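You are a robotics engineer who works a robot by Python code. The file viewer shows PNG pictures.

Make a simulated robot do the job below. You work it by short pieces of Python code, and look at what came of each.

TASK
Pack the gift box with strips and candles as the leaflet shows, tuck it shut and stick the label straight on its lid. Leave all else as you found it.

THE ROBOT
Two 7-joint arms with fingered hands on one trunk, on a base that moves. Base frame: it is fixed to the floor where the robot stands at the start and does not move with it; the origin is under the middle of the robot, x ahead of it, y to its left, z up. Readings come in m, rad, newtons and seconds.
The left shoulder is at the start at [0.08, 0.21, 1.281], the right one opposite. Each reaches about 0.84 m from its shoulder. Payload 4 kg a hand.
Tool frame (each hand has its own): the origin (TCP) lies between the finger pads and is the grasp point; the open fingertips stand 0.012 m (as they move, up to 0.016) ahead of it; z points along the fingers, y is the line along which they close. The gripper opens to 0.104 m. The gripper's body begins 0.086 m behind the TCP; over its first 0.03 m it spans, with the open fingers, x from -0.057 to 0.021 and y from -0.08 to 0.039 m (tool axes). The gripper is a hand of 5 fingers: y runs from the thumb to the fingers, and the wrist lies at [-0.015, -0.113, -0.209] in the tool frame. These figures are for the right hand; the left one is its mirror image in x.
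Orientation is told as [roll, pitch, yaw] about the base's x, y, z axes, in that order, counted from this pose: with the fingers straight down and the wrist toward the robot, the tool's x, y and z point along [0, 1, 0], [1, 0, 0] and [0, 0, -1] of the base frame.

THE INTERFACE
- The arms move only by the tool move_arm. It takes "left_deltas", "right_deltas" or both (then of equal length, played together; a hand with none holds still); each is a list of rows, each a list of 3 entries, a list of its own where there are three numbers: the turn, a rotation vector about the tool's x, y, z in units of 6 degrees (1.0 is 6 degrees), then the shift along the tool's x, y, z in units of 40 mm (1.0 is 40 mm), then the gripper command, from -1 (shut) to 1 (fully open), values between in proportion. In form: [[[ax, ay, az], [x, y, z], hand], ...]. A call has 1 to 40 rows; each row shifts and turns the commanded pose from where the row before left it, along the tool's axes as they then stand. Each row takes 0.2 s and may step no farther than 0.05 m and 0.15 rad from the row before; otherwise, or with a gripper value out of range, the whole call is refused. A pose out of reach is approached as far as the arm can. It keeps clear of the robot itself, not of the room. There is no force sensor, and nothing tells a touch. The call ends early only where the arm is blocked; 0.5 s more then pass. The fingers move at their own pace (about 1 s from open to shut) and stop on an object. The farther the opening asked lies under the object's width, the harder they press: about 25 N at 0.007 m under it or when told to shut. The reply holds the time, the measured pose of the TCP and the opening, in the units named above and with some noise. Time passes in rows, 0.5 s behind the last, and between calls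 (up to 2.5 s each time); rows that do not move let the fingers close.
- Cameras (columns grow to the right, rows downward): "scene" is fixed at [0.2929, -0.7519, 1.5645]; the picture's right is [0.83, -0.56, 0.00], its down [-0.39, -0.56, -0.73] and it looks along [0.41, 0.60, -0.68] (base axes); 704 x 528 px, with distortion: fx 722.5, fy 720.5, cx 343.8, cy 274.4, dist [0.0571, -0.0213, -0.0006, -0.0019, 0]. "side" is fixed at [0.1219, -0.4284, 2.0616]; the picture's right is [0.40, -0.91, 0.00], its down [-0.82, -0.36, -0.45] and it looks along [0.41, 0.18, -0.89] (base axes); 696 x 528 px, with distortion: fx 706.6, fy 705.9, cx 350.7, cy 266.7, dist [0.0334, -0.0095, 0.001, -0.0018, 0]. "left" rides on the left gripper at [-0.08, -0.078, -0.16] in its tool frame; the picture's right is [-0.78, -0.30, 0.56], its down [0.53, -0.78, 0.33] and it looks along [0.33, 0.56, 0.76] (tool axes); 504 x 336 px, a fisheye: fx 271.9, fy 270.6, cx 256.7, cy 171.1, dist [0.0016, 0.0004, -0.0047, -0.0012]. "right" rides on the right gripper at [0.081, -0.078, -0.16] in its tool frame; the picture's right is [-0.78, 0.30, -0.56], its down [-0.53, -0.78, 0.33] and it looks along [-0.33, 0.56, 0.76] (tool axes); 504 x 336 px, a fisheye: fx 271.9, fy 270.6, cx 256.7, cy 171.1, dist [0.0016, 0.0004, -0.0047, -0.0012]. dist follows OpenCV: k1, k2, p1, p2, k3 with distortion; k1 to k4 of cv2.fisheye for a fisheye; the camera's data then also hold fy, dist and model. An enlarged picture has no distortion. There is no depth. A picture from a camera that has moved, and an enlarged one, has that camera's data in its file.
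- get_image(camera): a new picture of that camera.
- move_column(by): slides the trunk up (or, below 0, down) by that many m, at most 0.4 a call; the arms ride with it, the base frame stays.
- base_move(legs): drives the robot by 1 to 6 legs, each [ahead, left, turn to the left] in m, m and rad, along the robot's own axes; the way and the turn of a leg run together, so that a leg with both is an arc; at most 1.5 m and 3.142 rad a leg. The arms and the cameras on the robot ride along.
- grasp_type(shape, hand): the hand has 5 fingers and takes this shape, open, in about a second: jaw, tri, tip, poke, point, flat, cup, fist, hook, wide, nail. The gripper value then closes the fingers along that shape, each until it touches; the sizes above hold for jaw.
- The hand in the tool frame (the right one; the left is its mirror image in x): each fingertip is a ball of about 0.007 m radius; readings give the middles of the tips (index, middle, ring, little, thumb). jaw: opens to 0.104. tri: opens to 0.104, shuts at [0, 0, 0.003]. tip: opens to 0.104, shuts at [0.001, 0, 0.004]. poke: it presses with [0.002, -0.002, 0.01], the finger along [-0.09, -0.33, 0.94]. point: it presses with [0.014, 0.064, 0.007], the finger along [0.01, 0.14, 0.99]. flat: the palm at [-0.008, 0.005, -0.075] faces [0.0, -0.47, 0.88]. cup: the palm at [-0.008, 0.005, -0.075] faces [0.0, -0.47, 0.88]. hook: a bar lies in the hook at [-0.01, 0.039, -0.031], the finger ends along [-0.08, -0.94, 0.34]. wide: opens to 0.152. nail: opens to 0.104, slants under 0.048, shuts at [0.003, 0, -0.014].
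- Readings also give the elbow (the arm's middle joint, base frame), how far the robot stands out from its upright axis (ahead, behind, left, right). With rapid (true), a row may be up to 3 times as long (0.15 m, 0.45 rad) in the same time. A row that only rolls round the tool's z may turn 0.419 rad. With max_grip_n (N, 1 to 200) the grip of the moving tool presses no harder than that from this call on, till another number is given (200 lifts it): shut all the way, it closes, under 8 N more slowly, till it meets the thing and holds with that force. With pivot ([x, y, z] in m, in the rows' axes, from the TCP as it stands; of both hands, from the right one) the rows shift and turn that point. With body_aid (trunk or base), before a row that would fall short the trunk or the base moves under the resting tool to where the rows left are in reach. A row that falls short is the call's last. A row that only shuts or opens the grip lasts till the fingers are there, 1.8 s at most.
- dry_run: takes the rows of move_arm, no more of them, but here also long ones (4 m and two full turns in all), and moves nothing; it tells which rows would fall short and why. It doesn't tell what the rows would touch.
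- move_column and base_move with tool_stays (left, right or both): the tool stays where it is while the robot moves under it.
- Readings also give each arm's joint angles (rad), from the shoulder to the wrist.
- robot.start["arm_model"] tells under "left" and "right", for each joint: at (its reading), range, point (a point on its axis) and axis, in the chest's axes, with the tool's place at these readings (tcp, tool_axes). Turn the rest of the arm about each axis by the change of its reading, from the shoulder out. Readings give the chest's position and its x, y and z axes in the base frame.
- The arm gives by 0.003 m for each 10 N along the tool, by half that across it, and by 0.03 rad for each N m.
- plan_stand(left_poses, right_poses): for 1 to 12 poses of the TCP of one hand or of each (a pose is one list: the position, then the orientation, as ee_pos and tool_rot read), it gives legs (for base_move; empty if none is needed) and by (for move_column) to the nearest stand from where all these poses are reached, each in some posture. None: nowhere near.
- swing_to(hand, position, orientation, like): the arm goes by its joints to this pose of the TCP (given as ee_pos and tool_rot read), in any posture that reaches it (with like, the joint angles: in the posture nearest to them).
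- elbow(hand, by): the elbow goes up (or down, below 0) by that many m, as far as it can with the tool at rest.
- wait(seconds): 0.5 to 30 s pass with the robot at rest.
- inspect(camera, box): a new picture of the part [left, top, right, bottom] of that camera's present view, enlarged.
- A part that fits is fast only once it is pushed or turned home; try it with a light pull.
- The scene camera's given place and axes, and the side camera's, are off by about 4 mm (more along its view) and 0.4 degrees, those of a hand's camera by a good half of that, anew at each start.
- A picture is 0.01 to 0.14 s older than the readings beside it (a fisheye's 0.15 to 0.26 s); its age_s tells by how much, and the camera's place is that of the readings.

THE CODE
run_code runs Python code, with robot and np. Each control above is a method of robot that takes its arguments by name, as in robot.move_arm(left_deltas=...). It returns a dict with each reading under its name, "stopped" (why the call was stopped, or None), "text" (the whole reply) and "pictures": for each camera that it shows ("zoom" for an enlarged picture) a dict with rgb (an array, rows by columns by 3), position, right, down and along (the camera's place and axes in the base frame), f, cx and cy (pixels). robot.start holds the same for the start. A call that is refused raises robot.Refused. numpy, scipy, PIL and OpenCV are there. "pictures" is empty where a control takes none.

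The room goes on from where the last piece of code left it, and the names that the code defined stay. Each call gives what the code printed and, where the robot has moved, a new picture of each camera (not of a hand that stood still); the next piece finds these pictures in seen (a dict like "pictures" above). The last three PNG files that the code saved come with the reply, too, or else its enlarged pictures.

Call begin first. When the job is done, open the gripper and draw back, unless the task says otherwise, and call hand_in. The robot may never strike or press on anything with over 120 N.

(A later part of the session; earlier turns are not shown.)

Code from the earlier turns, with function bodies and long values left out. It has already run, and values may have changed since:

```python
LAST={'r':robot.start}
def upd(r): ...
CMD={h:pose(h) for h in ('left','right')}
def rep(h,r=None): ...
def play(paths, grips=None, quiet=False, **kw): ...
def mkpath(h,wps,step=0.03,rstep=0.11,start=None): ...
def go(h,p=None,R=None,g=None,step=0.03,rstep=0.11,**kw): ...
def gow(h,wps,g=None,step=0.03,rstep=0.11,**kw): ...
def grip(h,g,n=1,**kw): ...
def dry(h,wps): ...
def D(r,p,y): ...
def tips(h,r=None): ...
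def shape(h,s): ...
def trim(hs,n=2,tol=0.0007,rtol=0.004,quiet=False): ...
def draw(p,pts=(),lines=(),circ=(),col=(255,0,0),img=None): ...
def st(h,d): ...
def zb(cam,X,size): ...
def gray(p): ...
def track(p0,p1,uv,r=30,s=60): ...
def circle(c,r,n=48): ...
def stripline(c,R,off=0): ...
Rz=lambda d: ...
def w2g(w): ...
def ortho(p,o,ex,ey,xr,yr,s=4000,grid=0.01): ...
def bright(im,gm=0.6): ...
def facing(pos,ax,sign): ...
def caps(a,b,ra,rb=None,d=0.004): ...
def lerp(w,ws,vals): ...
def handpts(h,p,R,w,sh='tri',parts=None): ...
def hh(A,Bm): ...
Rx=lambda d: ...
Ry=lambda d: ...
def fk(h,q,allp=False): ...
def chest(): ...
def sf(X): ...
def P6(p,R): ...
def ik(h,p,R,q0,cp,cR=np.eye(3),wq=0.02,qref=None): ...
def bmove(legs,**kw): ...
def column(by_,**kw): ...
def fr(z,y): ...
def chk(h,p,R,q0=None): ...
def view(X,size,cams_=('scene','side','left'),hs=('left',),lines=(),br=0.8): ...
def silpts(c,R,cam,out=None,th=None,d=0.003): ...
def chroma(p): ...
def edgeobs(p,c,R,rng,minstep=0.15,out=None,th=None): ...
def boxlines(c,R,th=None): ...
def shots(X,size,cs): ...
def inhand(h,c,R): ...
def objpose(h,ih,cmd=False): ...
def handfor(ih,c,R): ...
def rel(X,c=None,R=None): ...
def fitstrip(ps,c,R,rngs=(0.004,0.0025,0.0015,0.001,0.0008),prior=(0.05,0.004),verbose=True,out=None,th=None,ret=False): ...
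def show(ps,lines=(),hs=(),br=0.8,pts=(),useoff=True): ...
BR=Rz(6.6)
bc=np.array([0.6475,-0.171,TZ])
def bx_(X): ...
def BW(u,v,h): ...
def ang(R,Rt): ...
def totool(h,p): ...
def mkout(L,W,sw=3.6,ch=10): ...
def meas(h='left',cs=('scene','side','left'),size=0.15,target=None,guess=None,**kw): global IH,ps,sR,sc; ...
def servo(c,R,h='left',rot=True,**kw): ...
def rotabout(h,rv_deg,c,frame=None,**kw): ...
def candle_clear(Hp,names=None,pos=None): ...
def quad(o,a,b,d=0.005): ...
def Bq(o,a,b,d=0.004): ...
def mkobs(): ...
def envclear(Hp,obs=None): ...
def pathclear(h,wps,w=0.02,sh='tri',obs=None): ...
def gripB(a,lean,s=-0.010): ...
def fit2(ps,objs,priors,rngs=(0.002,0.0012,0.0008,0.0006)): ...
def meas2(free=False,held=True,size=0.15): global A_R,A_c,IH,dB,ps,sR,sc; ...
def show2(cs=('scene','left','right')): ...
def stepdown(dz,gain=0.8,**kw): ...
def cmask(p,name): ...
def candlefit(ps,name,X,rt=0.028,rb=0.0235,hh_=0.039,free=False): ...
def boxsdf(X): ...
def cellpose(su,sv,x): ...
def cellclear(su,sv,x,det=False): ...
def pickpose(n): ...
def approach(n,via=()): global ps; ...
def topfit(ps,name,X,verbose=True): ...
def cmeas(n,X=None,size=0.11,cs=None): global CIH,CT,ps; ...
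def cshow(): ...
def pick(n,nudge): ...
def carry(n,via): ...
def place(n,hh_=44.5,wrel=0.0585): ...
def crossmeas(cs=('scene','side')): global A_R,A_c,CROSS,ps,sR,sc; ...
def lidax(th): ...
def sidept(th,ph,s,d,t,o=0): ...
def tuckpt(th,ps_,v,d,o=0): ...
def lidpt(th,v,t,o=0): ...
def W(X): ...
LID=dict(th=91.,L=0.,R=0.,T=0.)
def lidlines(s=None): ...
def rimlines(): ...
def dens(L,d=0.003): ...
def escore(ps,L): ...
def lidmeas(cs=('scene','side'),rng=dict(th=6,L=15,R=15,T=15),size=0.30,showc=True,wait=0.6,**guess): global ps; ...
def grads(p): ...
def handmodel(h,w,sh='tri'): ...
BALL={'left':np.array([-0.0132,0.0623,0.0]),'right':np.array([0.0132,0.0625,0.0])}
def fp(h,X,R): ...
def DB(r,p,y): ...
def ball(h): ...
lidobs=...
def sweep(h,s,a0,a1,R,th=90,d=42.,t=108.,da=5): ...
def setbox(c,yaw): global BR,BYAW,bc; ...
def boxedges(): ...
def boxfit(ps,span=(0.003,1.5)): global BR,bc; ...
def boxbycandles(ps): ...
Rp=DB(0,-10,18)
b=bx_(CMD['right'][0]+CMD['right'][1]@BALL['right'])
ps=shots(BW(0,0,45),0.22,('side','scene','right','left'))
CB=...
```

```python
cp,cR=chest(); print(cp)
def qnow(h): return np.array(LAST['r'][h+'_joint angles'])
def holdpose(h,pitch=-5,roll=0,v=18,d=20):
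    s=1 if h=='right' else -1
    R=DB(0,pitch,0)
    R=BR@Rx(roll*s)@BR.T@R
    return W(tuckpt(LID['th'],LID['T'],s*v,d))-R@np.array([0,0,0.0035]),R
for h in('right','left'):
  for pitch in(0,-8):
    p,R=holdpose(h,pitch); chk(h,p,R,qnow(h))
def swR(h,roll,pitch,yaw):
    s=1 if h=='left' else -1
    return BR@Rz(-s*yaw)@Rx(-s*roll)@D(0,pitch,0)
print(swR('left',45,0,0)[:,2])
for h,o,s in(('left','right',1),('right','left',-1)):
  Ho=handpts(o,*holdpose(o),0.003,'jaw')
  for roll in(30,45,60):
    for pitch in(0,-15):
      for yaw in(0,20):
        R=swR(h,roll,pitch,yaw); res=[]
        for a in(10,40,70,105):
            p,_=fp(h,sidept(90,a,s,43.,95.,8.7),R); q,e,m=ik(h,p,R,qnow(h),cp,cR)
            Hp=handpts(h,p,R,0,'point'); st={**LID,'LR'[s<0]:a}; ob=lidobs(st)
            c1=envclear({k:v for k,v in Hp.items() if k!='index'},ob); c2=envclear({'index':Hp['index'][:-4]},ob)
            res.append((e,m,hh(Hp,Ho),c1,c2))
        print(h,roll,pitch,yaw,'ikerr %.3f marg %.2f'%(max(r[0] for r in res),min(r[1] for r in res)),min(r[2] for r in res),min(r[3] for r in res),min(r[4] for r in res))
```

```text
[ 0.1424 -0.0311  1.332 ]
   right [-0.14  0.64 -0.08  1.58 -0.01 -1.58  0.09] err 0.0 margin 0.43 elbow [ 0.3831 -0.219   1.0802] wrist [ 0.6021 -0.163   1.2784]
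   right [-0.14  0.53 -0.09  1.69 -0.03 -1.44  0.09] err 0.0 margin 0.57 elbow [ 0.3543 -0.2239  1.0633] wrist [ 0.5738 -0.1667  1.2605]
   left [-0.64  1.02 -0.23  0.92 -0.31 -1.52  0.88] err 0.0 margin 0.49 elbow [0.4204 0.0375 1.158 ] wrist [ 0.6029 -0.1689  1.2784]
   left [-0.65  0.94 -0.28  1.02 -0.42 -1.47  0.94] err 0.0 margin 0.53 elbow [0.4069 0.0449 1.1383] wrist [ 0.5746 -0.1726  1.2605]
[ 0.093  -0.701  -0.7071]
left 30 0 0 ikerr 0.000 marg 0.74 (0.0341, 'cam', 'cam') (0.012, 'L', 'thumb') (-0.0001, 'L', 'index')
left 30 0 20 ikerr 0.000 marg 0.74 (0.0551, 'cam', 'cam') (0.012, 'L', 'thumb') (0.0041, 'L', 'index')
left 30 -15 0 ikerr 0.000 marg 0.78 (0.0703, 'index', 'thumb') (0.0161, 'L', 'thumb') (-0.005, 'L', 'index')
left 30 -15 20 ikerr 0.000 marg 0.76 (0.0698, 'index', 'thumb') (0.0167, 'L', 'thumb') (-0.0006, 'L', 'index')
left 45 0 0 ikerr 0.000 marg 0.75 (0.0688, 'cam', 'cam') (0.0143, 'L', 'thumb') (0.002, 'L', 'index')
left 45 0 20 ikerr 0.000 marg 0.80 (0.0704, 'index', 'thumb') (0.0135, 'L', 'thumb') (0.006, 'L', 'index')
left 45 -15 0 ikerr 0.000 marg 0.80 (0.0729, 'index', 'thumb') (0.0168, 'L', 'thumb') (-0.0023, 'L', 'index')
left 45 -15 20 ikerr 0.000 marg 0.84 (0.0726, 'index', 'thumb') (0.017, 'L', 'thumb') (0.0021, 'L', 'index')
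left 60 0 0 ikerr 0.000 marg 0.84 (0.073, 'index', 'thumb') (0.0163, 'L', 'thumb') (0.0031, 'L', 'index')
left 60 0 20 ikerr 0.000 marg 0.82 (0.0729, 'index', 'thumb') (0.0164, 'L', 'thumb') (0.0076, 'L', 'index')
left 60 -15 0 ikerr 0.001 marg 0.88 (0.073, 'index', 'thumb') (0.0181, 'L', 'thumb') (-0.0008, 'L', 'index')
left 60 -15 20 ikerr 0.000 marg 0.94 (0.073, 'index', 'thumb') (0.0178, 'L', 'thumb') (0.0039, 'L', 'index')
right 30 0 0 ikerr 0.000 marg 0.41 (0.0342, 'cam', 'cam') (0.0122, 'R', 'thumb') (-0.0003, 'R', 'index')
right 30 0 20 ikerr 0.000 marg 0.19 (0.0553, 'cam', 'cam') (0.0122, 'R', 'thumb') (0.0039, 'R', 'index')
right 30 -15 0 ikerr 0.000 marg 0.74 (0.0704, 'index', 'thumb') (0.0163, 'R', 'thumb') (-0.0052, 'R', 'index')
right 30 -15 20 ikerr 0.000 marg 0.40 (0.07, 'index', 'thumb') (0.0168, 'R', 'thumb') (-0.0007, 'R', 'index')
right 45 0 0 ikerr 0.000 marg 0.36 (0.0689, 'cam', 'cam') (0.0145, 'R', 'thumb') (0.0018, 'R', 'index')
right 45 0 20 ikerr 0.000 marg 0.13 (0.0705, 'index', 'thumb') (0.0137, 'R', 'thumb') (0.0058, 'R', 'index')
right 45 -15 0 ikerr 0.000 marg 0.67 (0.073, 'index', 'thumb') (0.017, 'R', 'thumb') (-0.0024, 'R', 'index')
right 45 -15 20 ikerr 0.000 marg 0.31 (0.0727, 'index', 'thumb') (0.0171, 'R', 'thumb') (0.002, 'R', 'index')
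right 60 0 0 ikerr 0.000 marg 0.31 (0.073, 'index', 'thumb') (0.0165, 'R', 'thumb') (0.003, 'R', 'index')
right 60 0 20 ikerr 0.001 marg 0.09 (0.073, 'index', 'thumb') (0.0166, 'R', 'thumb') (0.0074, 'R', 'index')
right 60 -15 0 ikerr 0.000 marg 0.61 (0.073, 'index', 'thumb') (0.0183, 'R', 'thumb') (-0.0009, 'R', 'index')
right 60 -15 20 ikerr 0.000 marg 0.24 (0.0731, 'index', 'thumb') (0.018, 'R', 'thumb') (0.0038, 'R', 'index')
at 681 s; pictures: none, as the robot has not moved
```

```python
shape('right','jaw')
grip('right',w2g(0.04),3)
lidmeas(cs=('scene','side'),showc=False,rng=dict(th=3,L=6,R=6,T=6))
ph,Rh=holdpose('right',-4)
up=np.array([0,0,0.075])
wps=[(np.array([0.58,-0.30,1.14]),Rh),(ph+up,Rh)]
print(pathclear('right',wps,0.04,'jaw',lidobs()), hh(handpts('right',ph+up,Rh,0.04,'jaw'),handpts('left',*CMD['left'],0,'point')))
r=dry('right',wps+[(ph,Rh)])
if 'every row' in r['text']:
    gow('right',wps); trim('right')
    lidmeas(cs=('scene','side'),rng=dict(th=3,L=6,R=6,T=6))
```

```text
right jaw [[0.0056, 0.0555, 0.0043], [-0.011, 0.0516, 0.0044], [-0.0269, 0.0496, 0.002], [-0.0439, 0.0455, -0.014], [0.0011, -0.0562, 0.0032]] 0.0942
right pos [ 0.5757 -0.3469  1.0169] rpy [  0. -10.  17.] w 0.0399 err mm [-2.3 -3.  -2. ] deg [-0.   0.  -0.3] q [-0.1   0.21  0.83  1.96  0.54 -1.63 -0.88]
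lid {'th': 89.5, 'L': 6.0, 'R': 1.5, 'T': 0.0} scores {'L': 121, 'R': 98, 'T': 108}
(0.0327, 'T', 'index') (0.056, 'cam', 'cam')
every row is in reach
right fingertips at the last pose, as now bent (base frame): [[0.736, -0.127, 1.068], [0.738, -0.143, 1.068], [0.741, -0.159, 1.072], [0.744, -0.175, 1.084], [0.683, -0.14, 1.065]]
right pos [ 0.7086 -0.1346  1.1438] rpy [ 0.2 -4.1  7.3] w 0.0403 err mm [-2.2 -1.1 -0.4] deg [ 0.2 -0.1 -0.3] q [-0.01  0.78 -0.26  1.69  0.09 -1.73  0.18]
right pos [ 0.7105 -0.1333  1.1441] rpy [ 0.2 -4.1  7.3] w 0.0403 err mm [-0.3  0.2 -0.1] deg [ 0.2 -0.  -0.3] q [-0.02  0.79 -0.26  1.68  0.09 -1.73  0.19]
lid {'th': 91.0, 'L': 7.5, 'R': 1.5, 'T': 6.0} scores {'L': 83, 'R': 111, 'T': 90}
at 691 s; pictures: scene, right, side, scene.png, side.png
```

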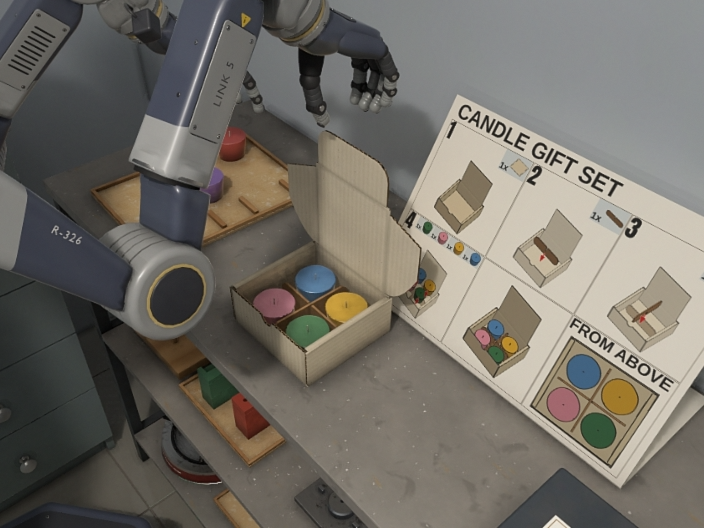

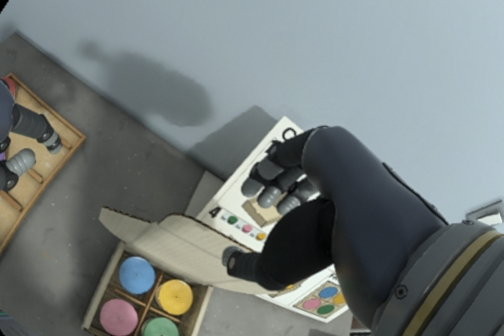

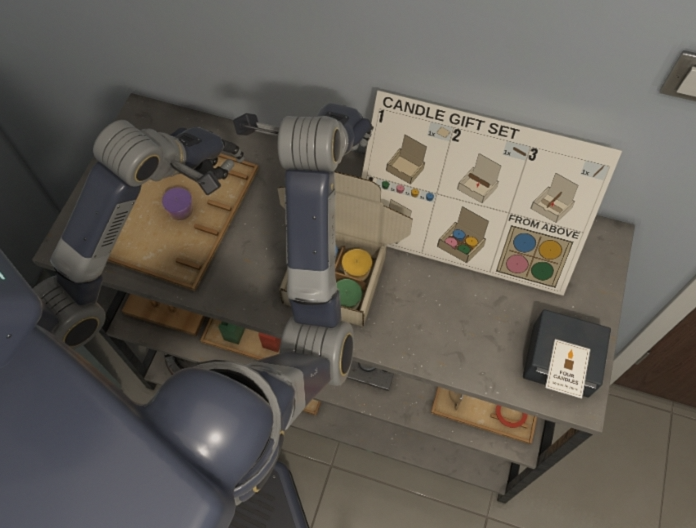

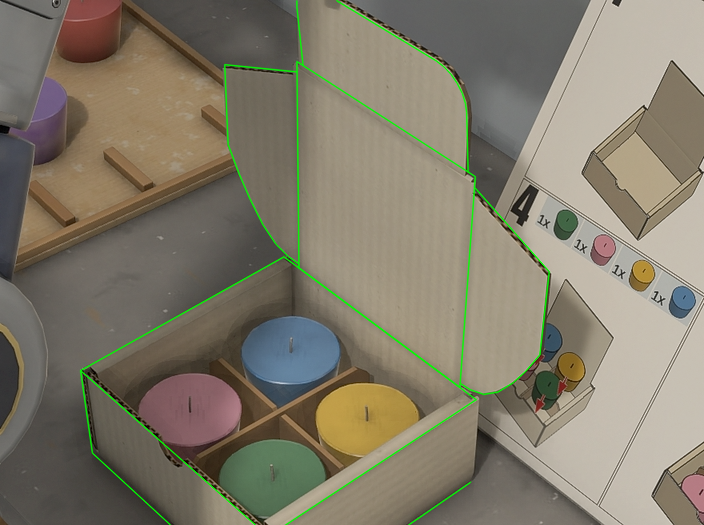

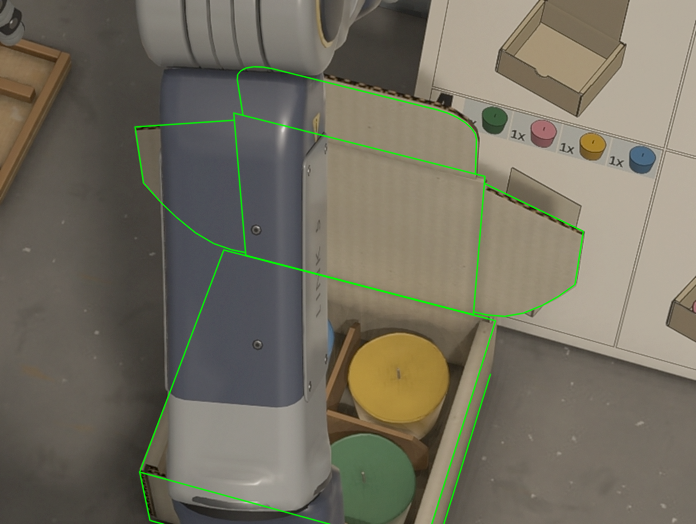

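```python
LID.update(th=90.,T=1.5,L=7.,R=1.5)
ph,Rh=holdpose('right',-3,v=20,d=18)
go('right',ph,Rh,step=0.015); grip('right',w2g(0.016),3); trim('right')
lidmeas(cs=('scene','right'),rng=dict(th=2.25,L=6,R=6,T=4.5),showc=False)
show(ps,lidlines(),hs=('right',),useoff=False)
print(bx_(tips('right')), tuckpt(LID['th'],LID['T'],20,18))
```

```text
right pos [ 0.7142 -0.1318  1.0646] rpy [ 0.2 -3.   7.3] w 0.0403 err mm [ 2.7 -0.4 -2.6] deg [ 0.2  0.  -0.3] q [-0.    0.61 -0.28  1.63  0.06 -1.52  0.18]
right pos [ 0.7142 -0.1318  1.0649] rpy [ 0.2 -3.   7.3] w 0.0157 err mm [ 2.7 -0.4 -2.3] deg [ 0.2  0.  -0.3] q [-0.    0.61 -0.28  1.63  0.06 -1.52  0.18]
right pos [ 0.7099 -0.1321  1.0673] rpy [-0.5 -2.9  7.4] w 0.0159 err mm [-1.6 -0.7  0.1] deg [-0.5  0.  -0.2] q [-0.    0.61 -0.28  1.64  0.04 -1.54  0.18]
lid {'th': 88.5, 'L': 5.5, 'R': 0.0, 'T': -3.0} scores {'L': 102, 'R': 102, 'T': 57}
[[ 85.1  25.5 224.1]
 [ 84.7   9.2 224.3]
 [ 85.2  -8.2 228.6]
 [ 86.6 -23.3 240.6]
 [ 53.8  19.9 223.6]] [ 68.7671  20.     223.9453]
at 698 s; pictures: scene, right, side, scene.png, right.png
```

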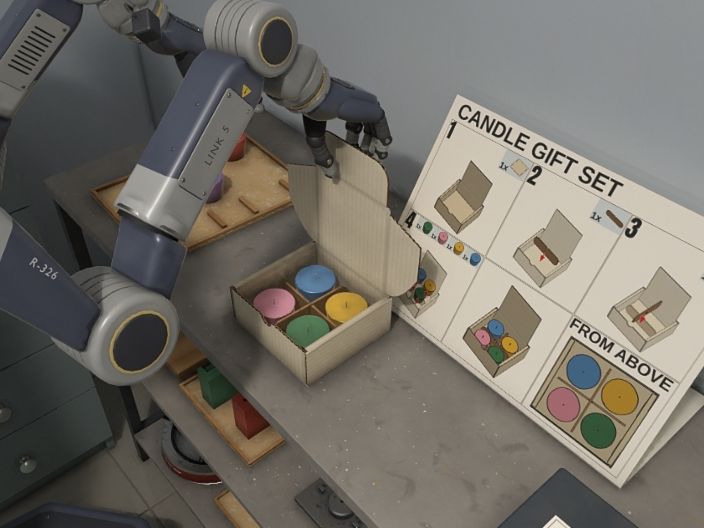

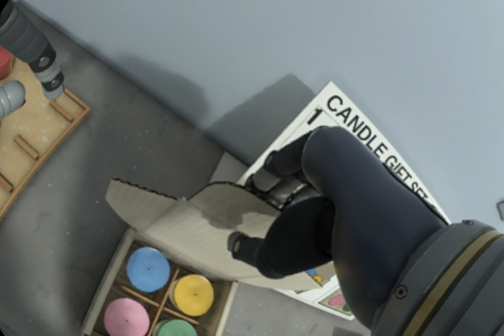

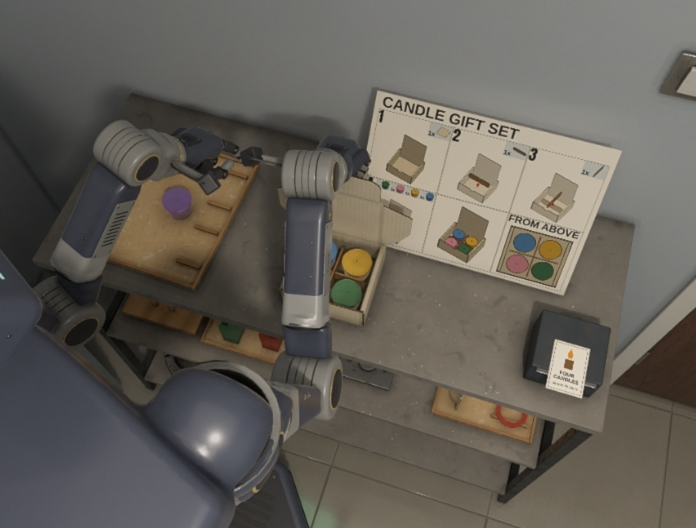

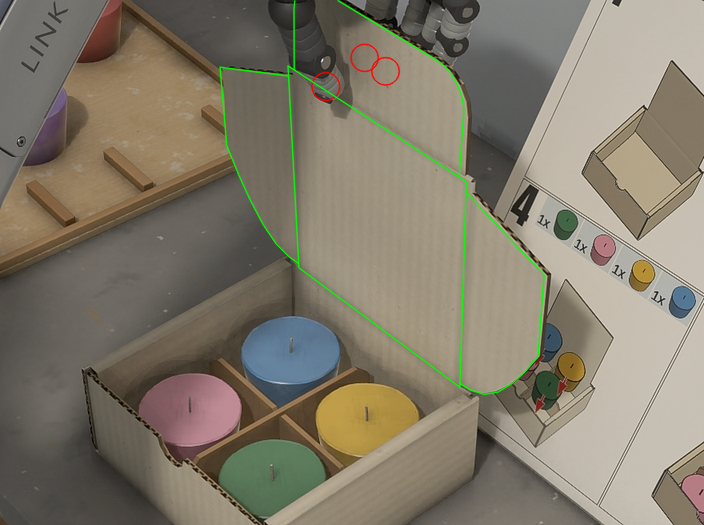

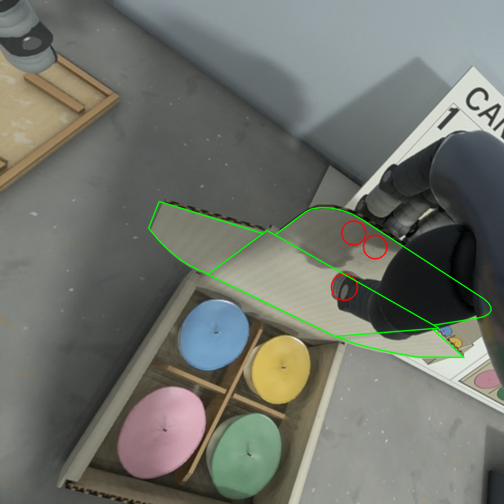

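```python
r=grip('right',-1,4,max_grip_n=20)
print(r['right_fingertips'])
upd(robot.wait(seconds=0.5))
ps=shots(BW(0,0,80),0.3,('scene','right'))
boxfit(ps,span=(0.0015,1.5))
LID.update(th=89.25,T=0.,L=6.)
lidmeas(cs=('scene','right'),rng=dict(th=2.25,L=6,R=6,T=9),showc=False)
show(ps,lidlines()+rimlines(),hs=('right',),useoff=False)
```

```text
right pos [ 0.7099 -0.1321  1.0669] rpy [-0.5 -2.9  7.5] w 0.0 err mm [-1.6 -0.7 -0.3] deg [-0.5  0.  -0.1] q [-0.    0.61 -0.28  1.64  0.05 -1.54  0.18]
[[0.0036, 0.0057, 0.003], [-0.0089, 0.0057, 0.0033], [-0.0274, 0.0049, 0.0009], [-0.0426, 0.0037, -0.0126], [0.0003, -0.0066, 0.0033]]
box [ 0.6446 -0.1554  0.8397] yaw 3.17 score 645 moved [ 1.2  5.1 -4.4]
lid {'th': 89.25, 'L': 10.5, 'R': 4.5, 'T': 4.5} scores {'L': 93, 'R': 85, 'T': 67}
at 701 s; pictures: scene, right, side, scene.png, right.png
```

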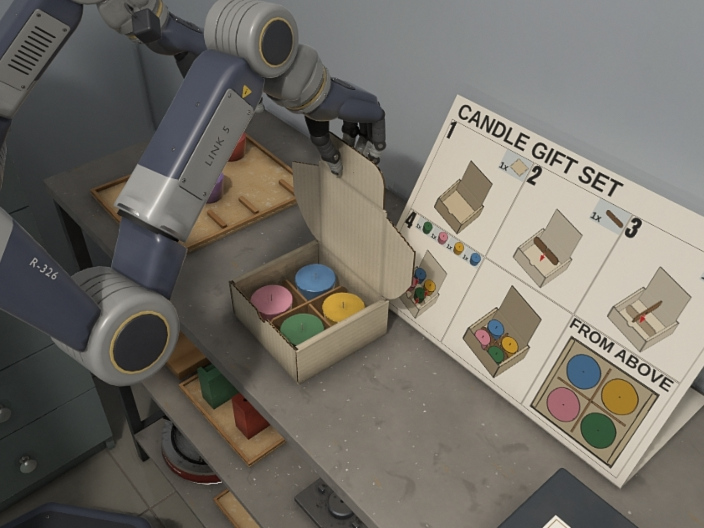

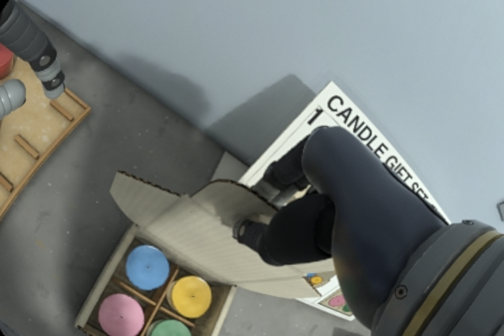

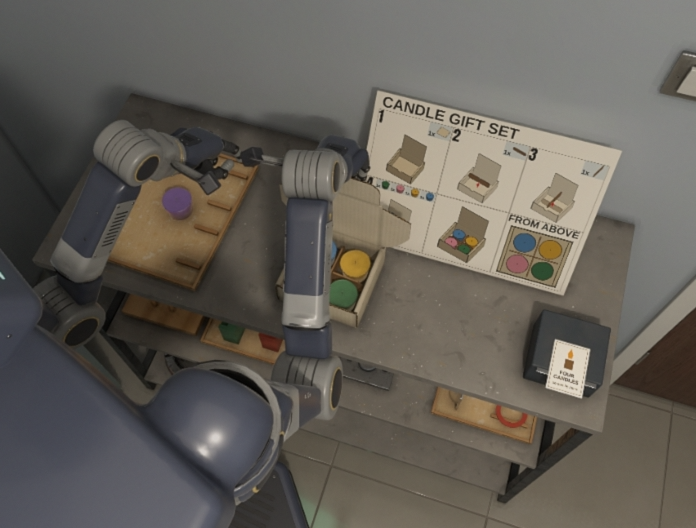

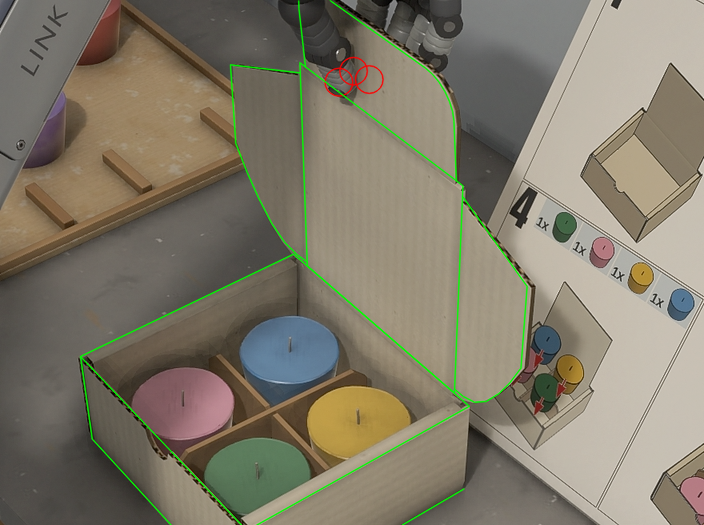

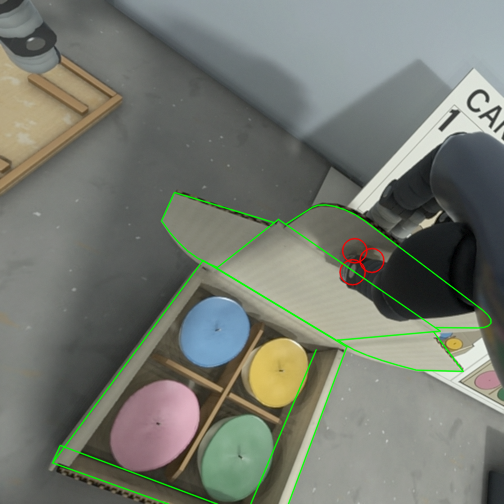

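```python
ps=shots(BW(0,0,50),0.3,('scene','right','left','side'))
boxfit(ps,span=(0.003,1.5))
LID.update(th=89.5,T=3.,L=9.,R=1.5)
lidmeas(cs=('scene','left'),rng=dict(th=2.25,L=6,R=6,T=6),showc=False)
RL=swR('left',50,-5,10)
th=LID['th']
wps=[fp('left',sidept(th,0,1,100.,130.,22),RL),fp('left',sidept(th,0,1,75.,100.,20),RL),fp('left',sidept(th,0,1,47.,95.,14),RL)]
print(pathclear('left',wps,0,'point',lidobs()), min(hh(handpts('left',p,R,0,'point'),handpts('right',*CMD['right'],0.003,'jaw')) for p,R in mkpath('left',wps)))
r=dry('left',wps)
if 'every row' in r['text']:
    gow('left',wps,step=0.015); trim('left'); print(ball('left'))
    ps=shots(BW(50,60,130),0.25,('scene','left','right')); show(ps,lidlines(),hs=('left',),useoff=False)
```

```text
box [ 0.643  -0.1559  0.8397] yaw 2.85 score 1220 moved [-1.6 -0.5 -0.3]
lid {'th': 90.25, 'L': 9.0, 'R': 1.5, 'T': 6.0} scores {'L': 111, 'R': 108, 'T': 78}
(0.0087, 'L', 'thumb') (0.0324, 'cam', 'cam')
every row is in reach
left fingertips at the last pose, as now bent (base frame): [[0.723, -0.036, 1.0], [0.656, 0.028, 1.015], [0.655, 0.041, 1.005], [0.656, 0.052, 0.999], [0.692, -0.017, 1.018]]
left pos [ 0.6603 -0.0221  0.9864] rpy [-50.2  -3.4  -3.2] w 0.0 err mm [-2.3  3.7  0.8] deg [-0.1 -0.2  0.1] q [-0.24  0.19  0.19  1.55  0.79 -1.    0.09]
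left pos [ 0.6621 -0.0265  0.9867] rpy [-50.   -2.9  -3.3] w 0.0 err mm [-0.5 -0.7  1.1] deg [0.2 0.3 0.1] q [-0.25  0.2   0.19  1.54  0.77 -1.01  0.11]
[ 85.4 113.1 160.9]
at 708 s; pictures: scene, left, side, scene.png, left.png, right.png
```

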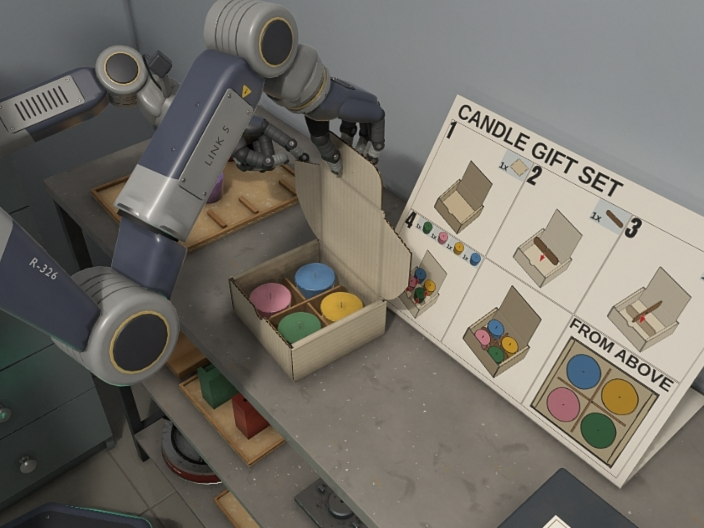

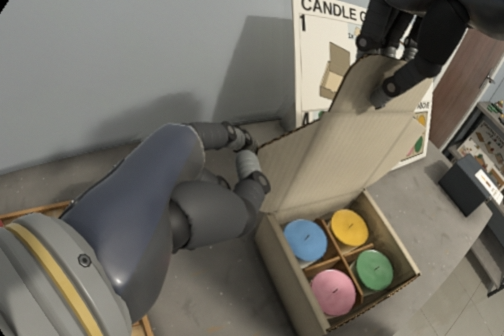

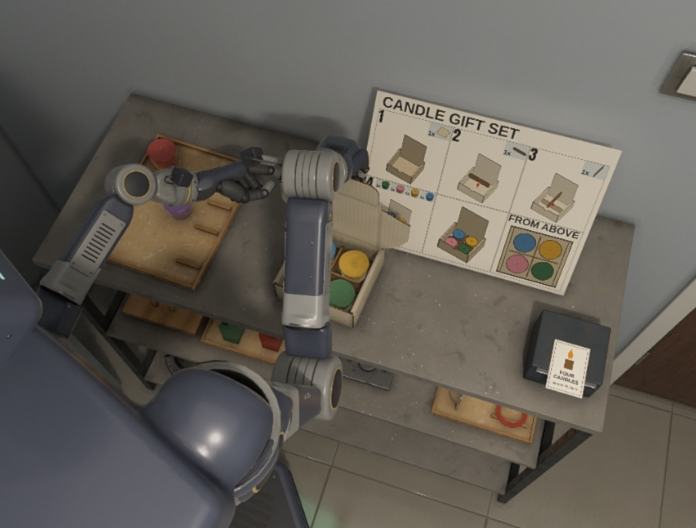

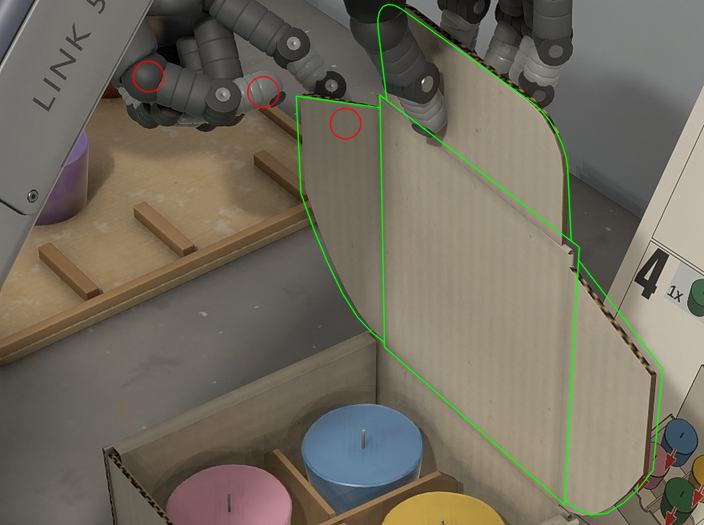

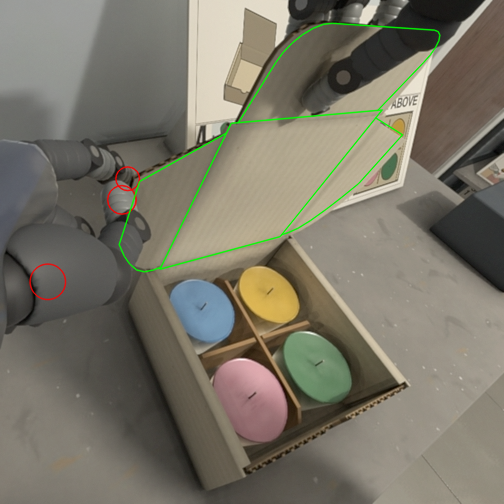

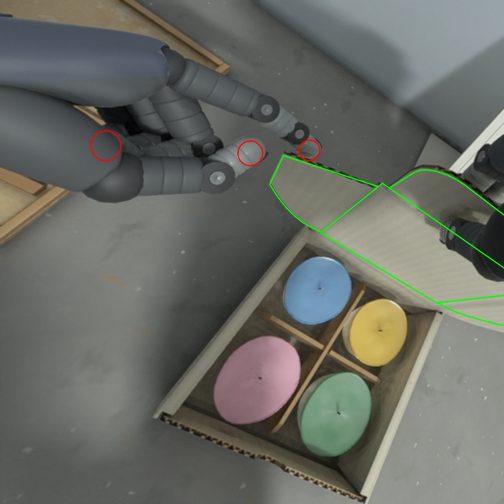

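```python
def sweep2(h,s,a0,a1,R,th,d0=47.,t=95.,da=4,o=8.7):
    n=max(1,int(np.ceil(abs(a1-a0)/da))); return play({h:[fp(h,sidept(th,a,s,d0-6*np.deg2rad(a),t,o),R) for a in np.linspace(a0,a1,n+1)]},quiet=True)
th=89.5
sweep2('left',1,0,45,RL,th)
upd(robot.wait(seconds=0.5)); print(ball('left'),sidept(th,45,1,47-6*0.785,95,8.7)); rep('right'); print(LAST['r']['right_fingertips'])
ps=shots(BW(0,0,50),0.3,('scene','right','left'))
boxfit(ps,span=(0.003,3))
lidmeas(cs=('scene','right','left'),rng=dict(th=3,L=15,R=6,T=6),L=40.)
```

```text
[ 50.1 102.6 160.8] [ 47.4202 103.0554 159.2891]
right pos [ 0.7102 -0.1315  1.0664] rpy [-0.6 -2.9  7.7] w 0.0 err mm [-1.3 -0.1 -0.8] deg [-0.6  0.1  0.1] q [-0.    0.61 -0.28  1.64  0.05 -1.54  0.18]
[[0.0058, 0.0055, 0.0046], [-0.0108, 0.006, 0.0035], [-0.0283, 0.0054, 0.0011], [-0.0429, 0.0042, -0.0123], [0.0, -0.0064, 0.0034]]
box [ 0.6399 -0.1557  0.8397] yaw 2.99 score 923 moved [-3.1  0.2  0.1]
lid {'th': 91.0, 'L': 38.5, 'R': 3.0, 'T': 6.0} scores {'L': 122, 'R': 132, 'T': 79}
at 712 s; pictures: scene, left, side, scene.png, right.png, left.png
```

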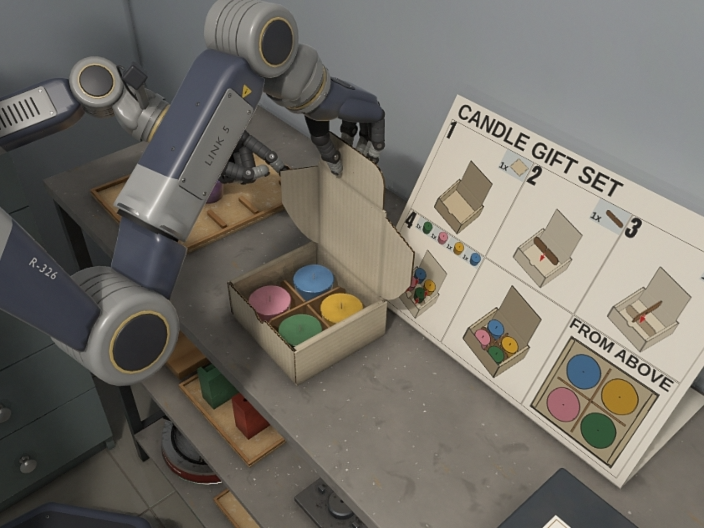

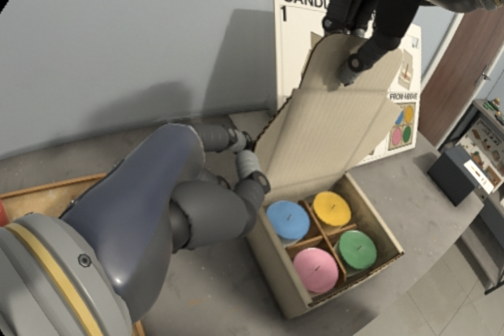

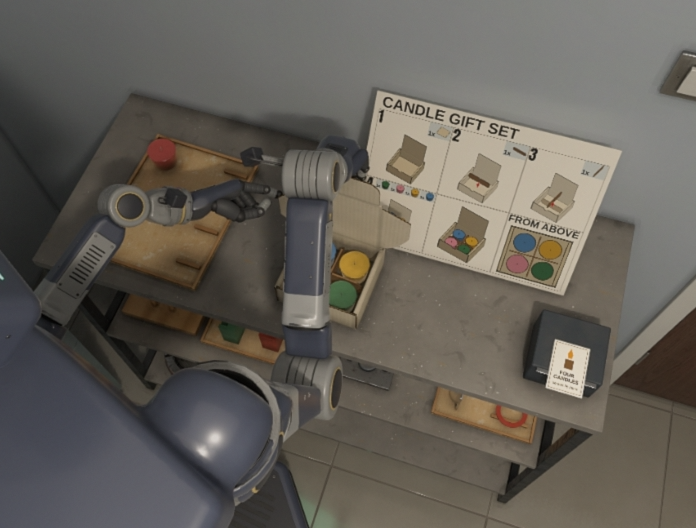

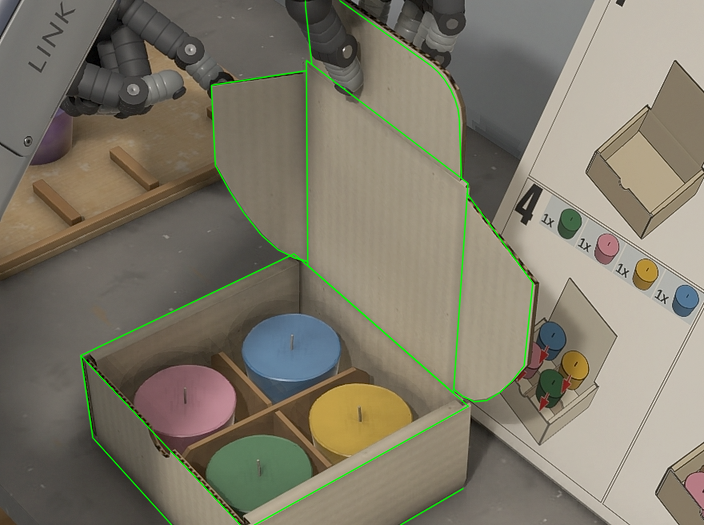

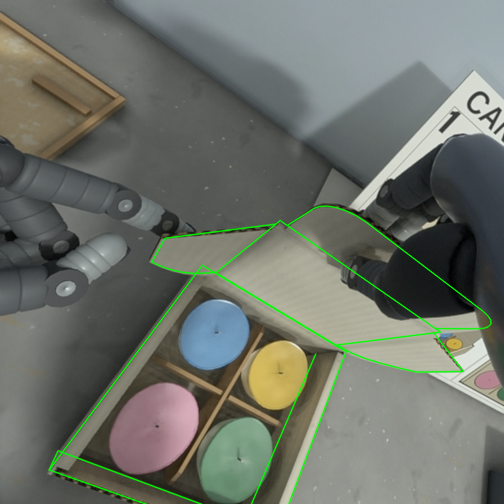

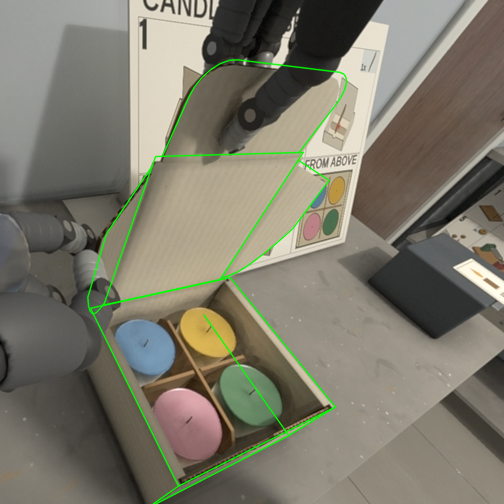

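```python
setbox(bc[:2]+np.array([0.0012,0]),BYAW); th=90
sweep2('left',1,45,102,RL,th)
upd(robot.wait(seconds=0.5)); print(ball('left'),sidept(th,102,1,47-6*1.78,95,8.7)); rep('right')
ps=shots(BW(0,0,50),0.3,('scene','right','left'))
boxfit(ps,span=(0.003,3))
lidmeas(cs=('scene','right','left'),rng=dict(th=3,L=18,R=6,T=6),L=92.)
```

```text
[ 36.   67.7 160.7] [ 34.6648  67.9585 159.5   ]
right pos [ 0.711  -0.1336  1.0669] rpy [-0.6 -2.9  7.5] w 0.0 err mm [-0.5 -2.2 -0.3] deg [-0.6  0.1 -0.1] q [-0.    0.61 -0.28  1.64  0.05 -1.54  0.18]
box [ 0.6393 -0.1567  0.8397] yaw 3.05 score 845 moved [-1.9 -0.9  0.1]
lid {'th': 91.75, 'L': 99.5, 'R': 3.0, 'T': 6.0} scores {'L': 128, 'R': 140, 'T': 86}
at 717 s; pictures: scene, left, side, scene.png, right.png, left.png
```

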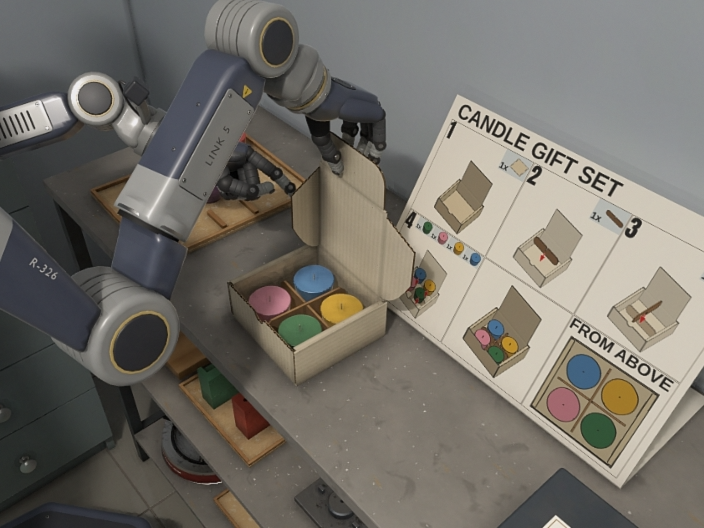

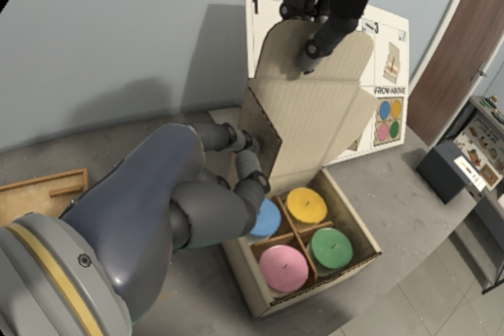

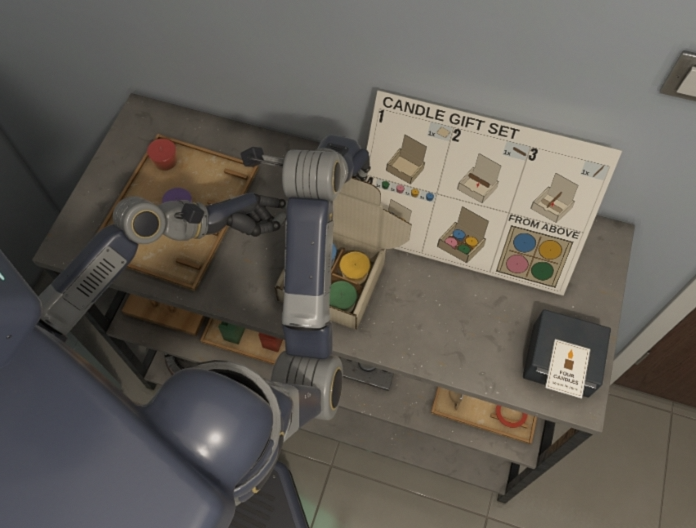

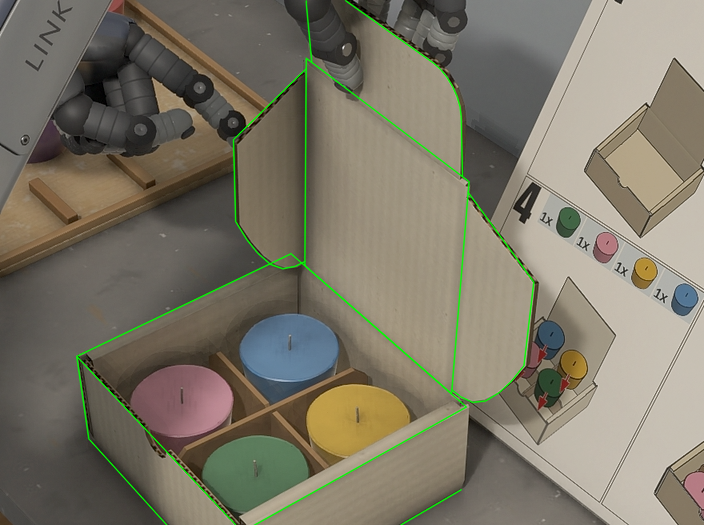

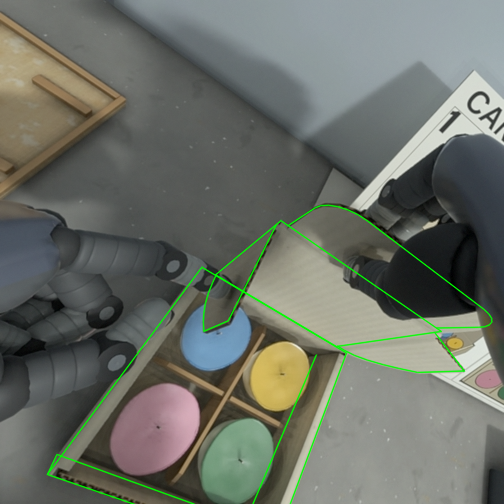

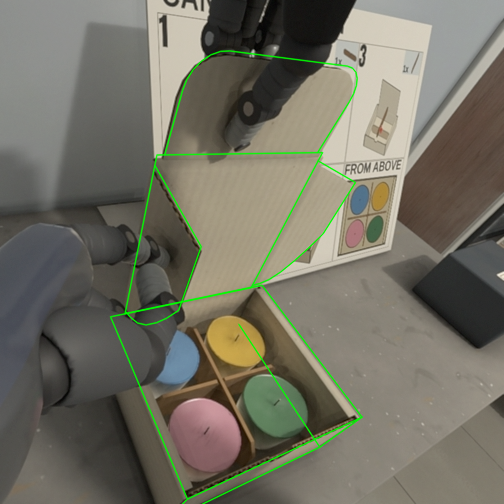

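```python
sweep2('left',1,102,55,RL,th,da=6)
lidmeas(cs=('scene','right','left'),rng=dict(th=1.5,L=24,R=3,T=3),L=78.)
upd(robot.wait(seconds=10))
lidmeas(cs=('scene','right','left'),rng=dict(th=1.5,L=12,R=3,T=3))
```

```text
lid {'th': 91.0, 'L': 66.0, 'R': 6.0, 'T': 4.5} scores {'L': 126, 'R': 97, 'T': 71}
lid {'th': 91.75, 'L': 66.0, 'R': 9.0, 'T': 7.5} scores {'L': 126, 'R': 113, 'T': 80}
at 730 s; pictures: scene, left, side, scene.png, right.png, left.png
```

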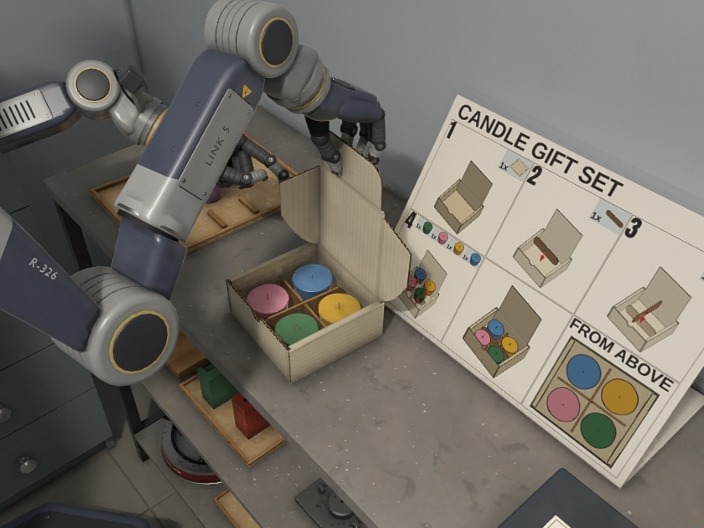

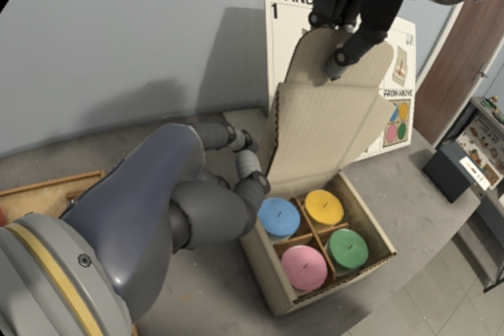

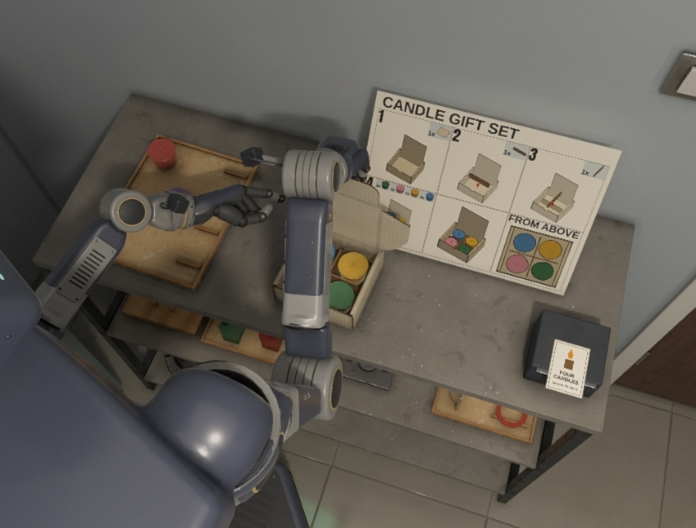

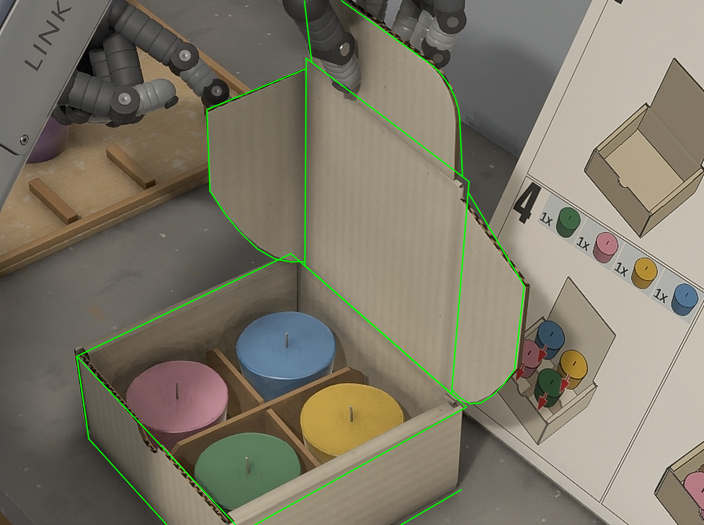

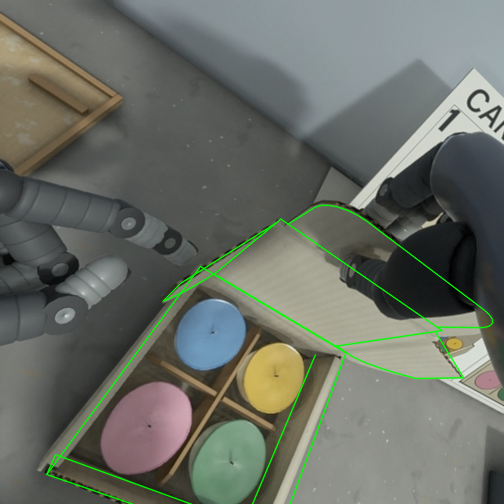

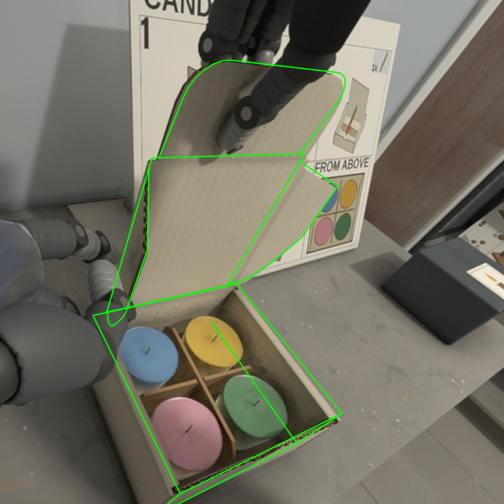

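```python
def refit(cs=('scene','right','left'),span=(0.003,3)):
    global ps
    upd(robot.wait(seconds=0.5)); ps=shots(BW(0,0,50),0.3,cs); boxfit(ps,span=span)
refit()
lidmeas(cs=('scene','right','left'),rng=dict(th=2.25,L=9,R=9,T=6),R=3.,showc=False,wait=0)
th=LID['th']
sweep2('left',1,55,124,RL,th)
refit()
lidmeas(cs=('scene','right','left'),rng=dict(th=1.5,L=15,R=3,T=3),L=120.,wait=0)
sweep2('left',1,124,62,RL,th,da=6)
refit()
lidmeas(cs=('scene','right','left'),rng=dict(th=1.5,L=18,R=3,T=3),L=85.,wait=0)
```

```text
box [ 0.6384 -0.1529  0.8397] yaw 1.75 score 904 moved [-0.9  3.7 -1.3]
lid {'th': 91.75, 'L': 67.5, 'R': 4.5, 'T': 7.5} scores {'L': 125, 'R': 113, 'T': 89}
box [ 0.6421 -0.1545  0.8397] yaw 1.7 score 832 moved [ 3.7 -1.6 -0.1]
lid {'th': 90.25, 'L': 121.5, 'R': 3.0, 'T': 6.0} scores {'L': 120, 'R': 141, 'T': 101}
box [ 0.642  -0.1546  0.8397] yaw 1.77 score 921 moved [-0.1 -0.1  0.1]
lid {'th': 91.0, 'L': 83.5, 'R': 4.5, 'T': 7.5} scores {'L': 134, 'R': 126, 'T': 76}
at 739 s; pictures: scene, left, side, scene.png, right.png, left.png
```

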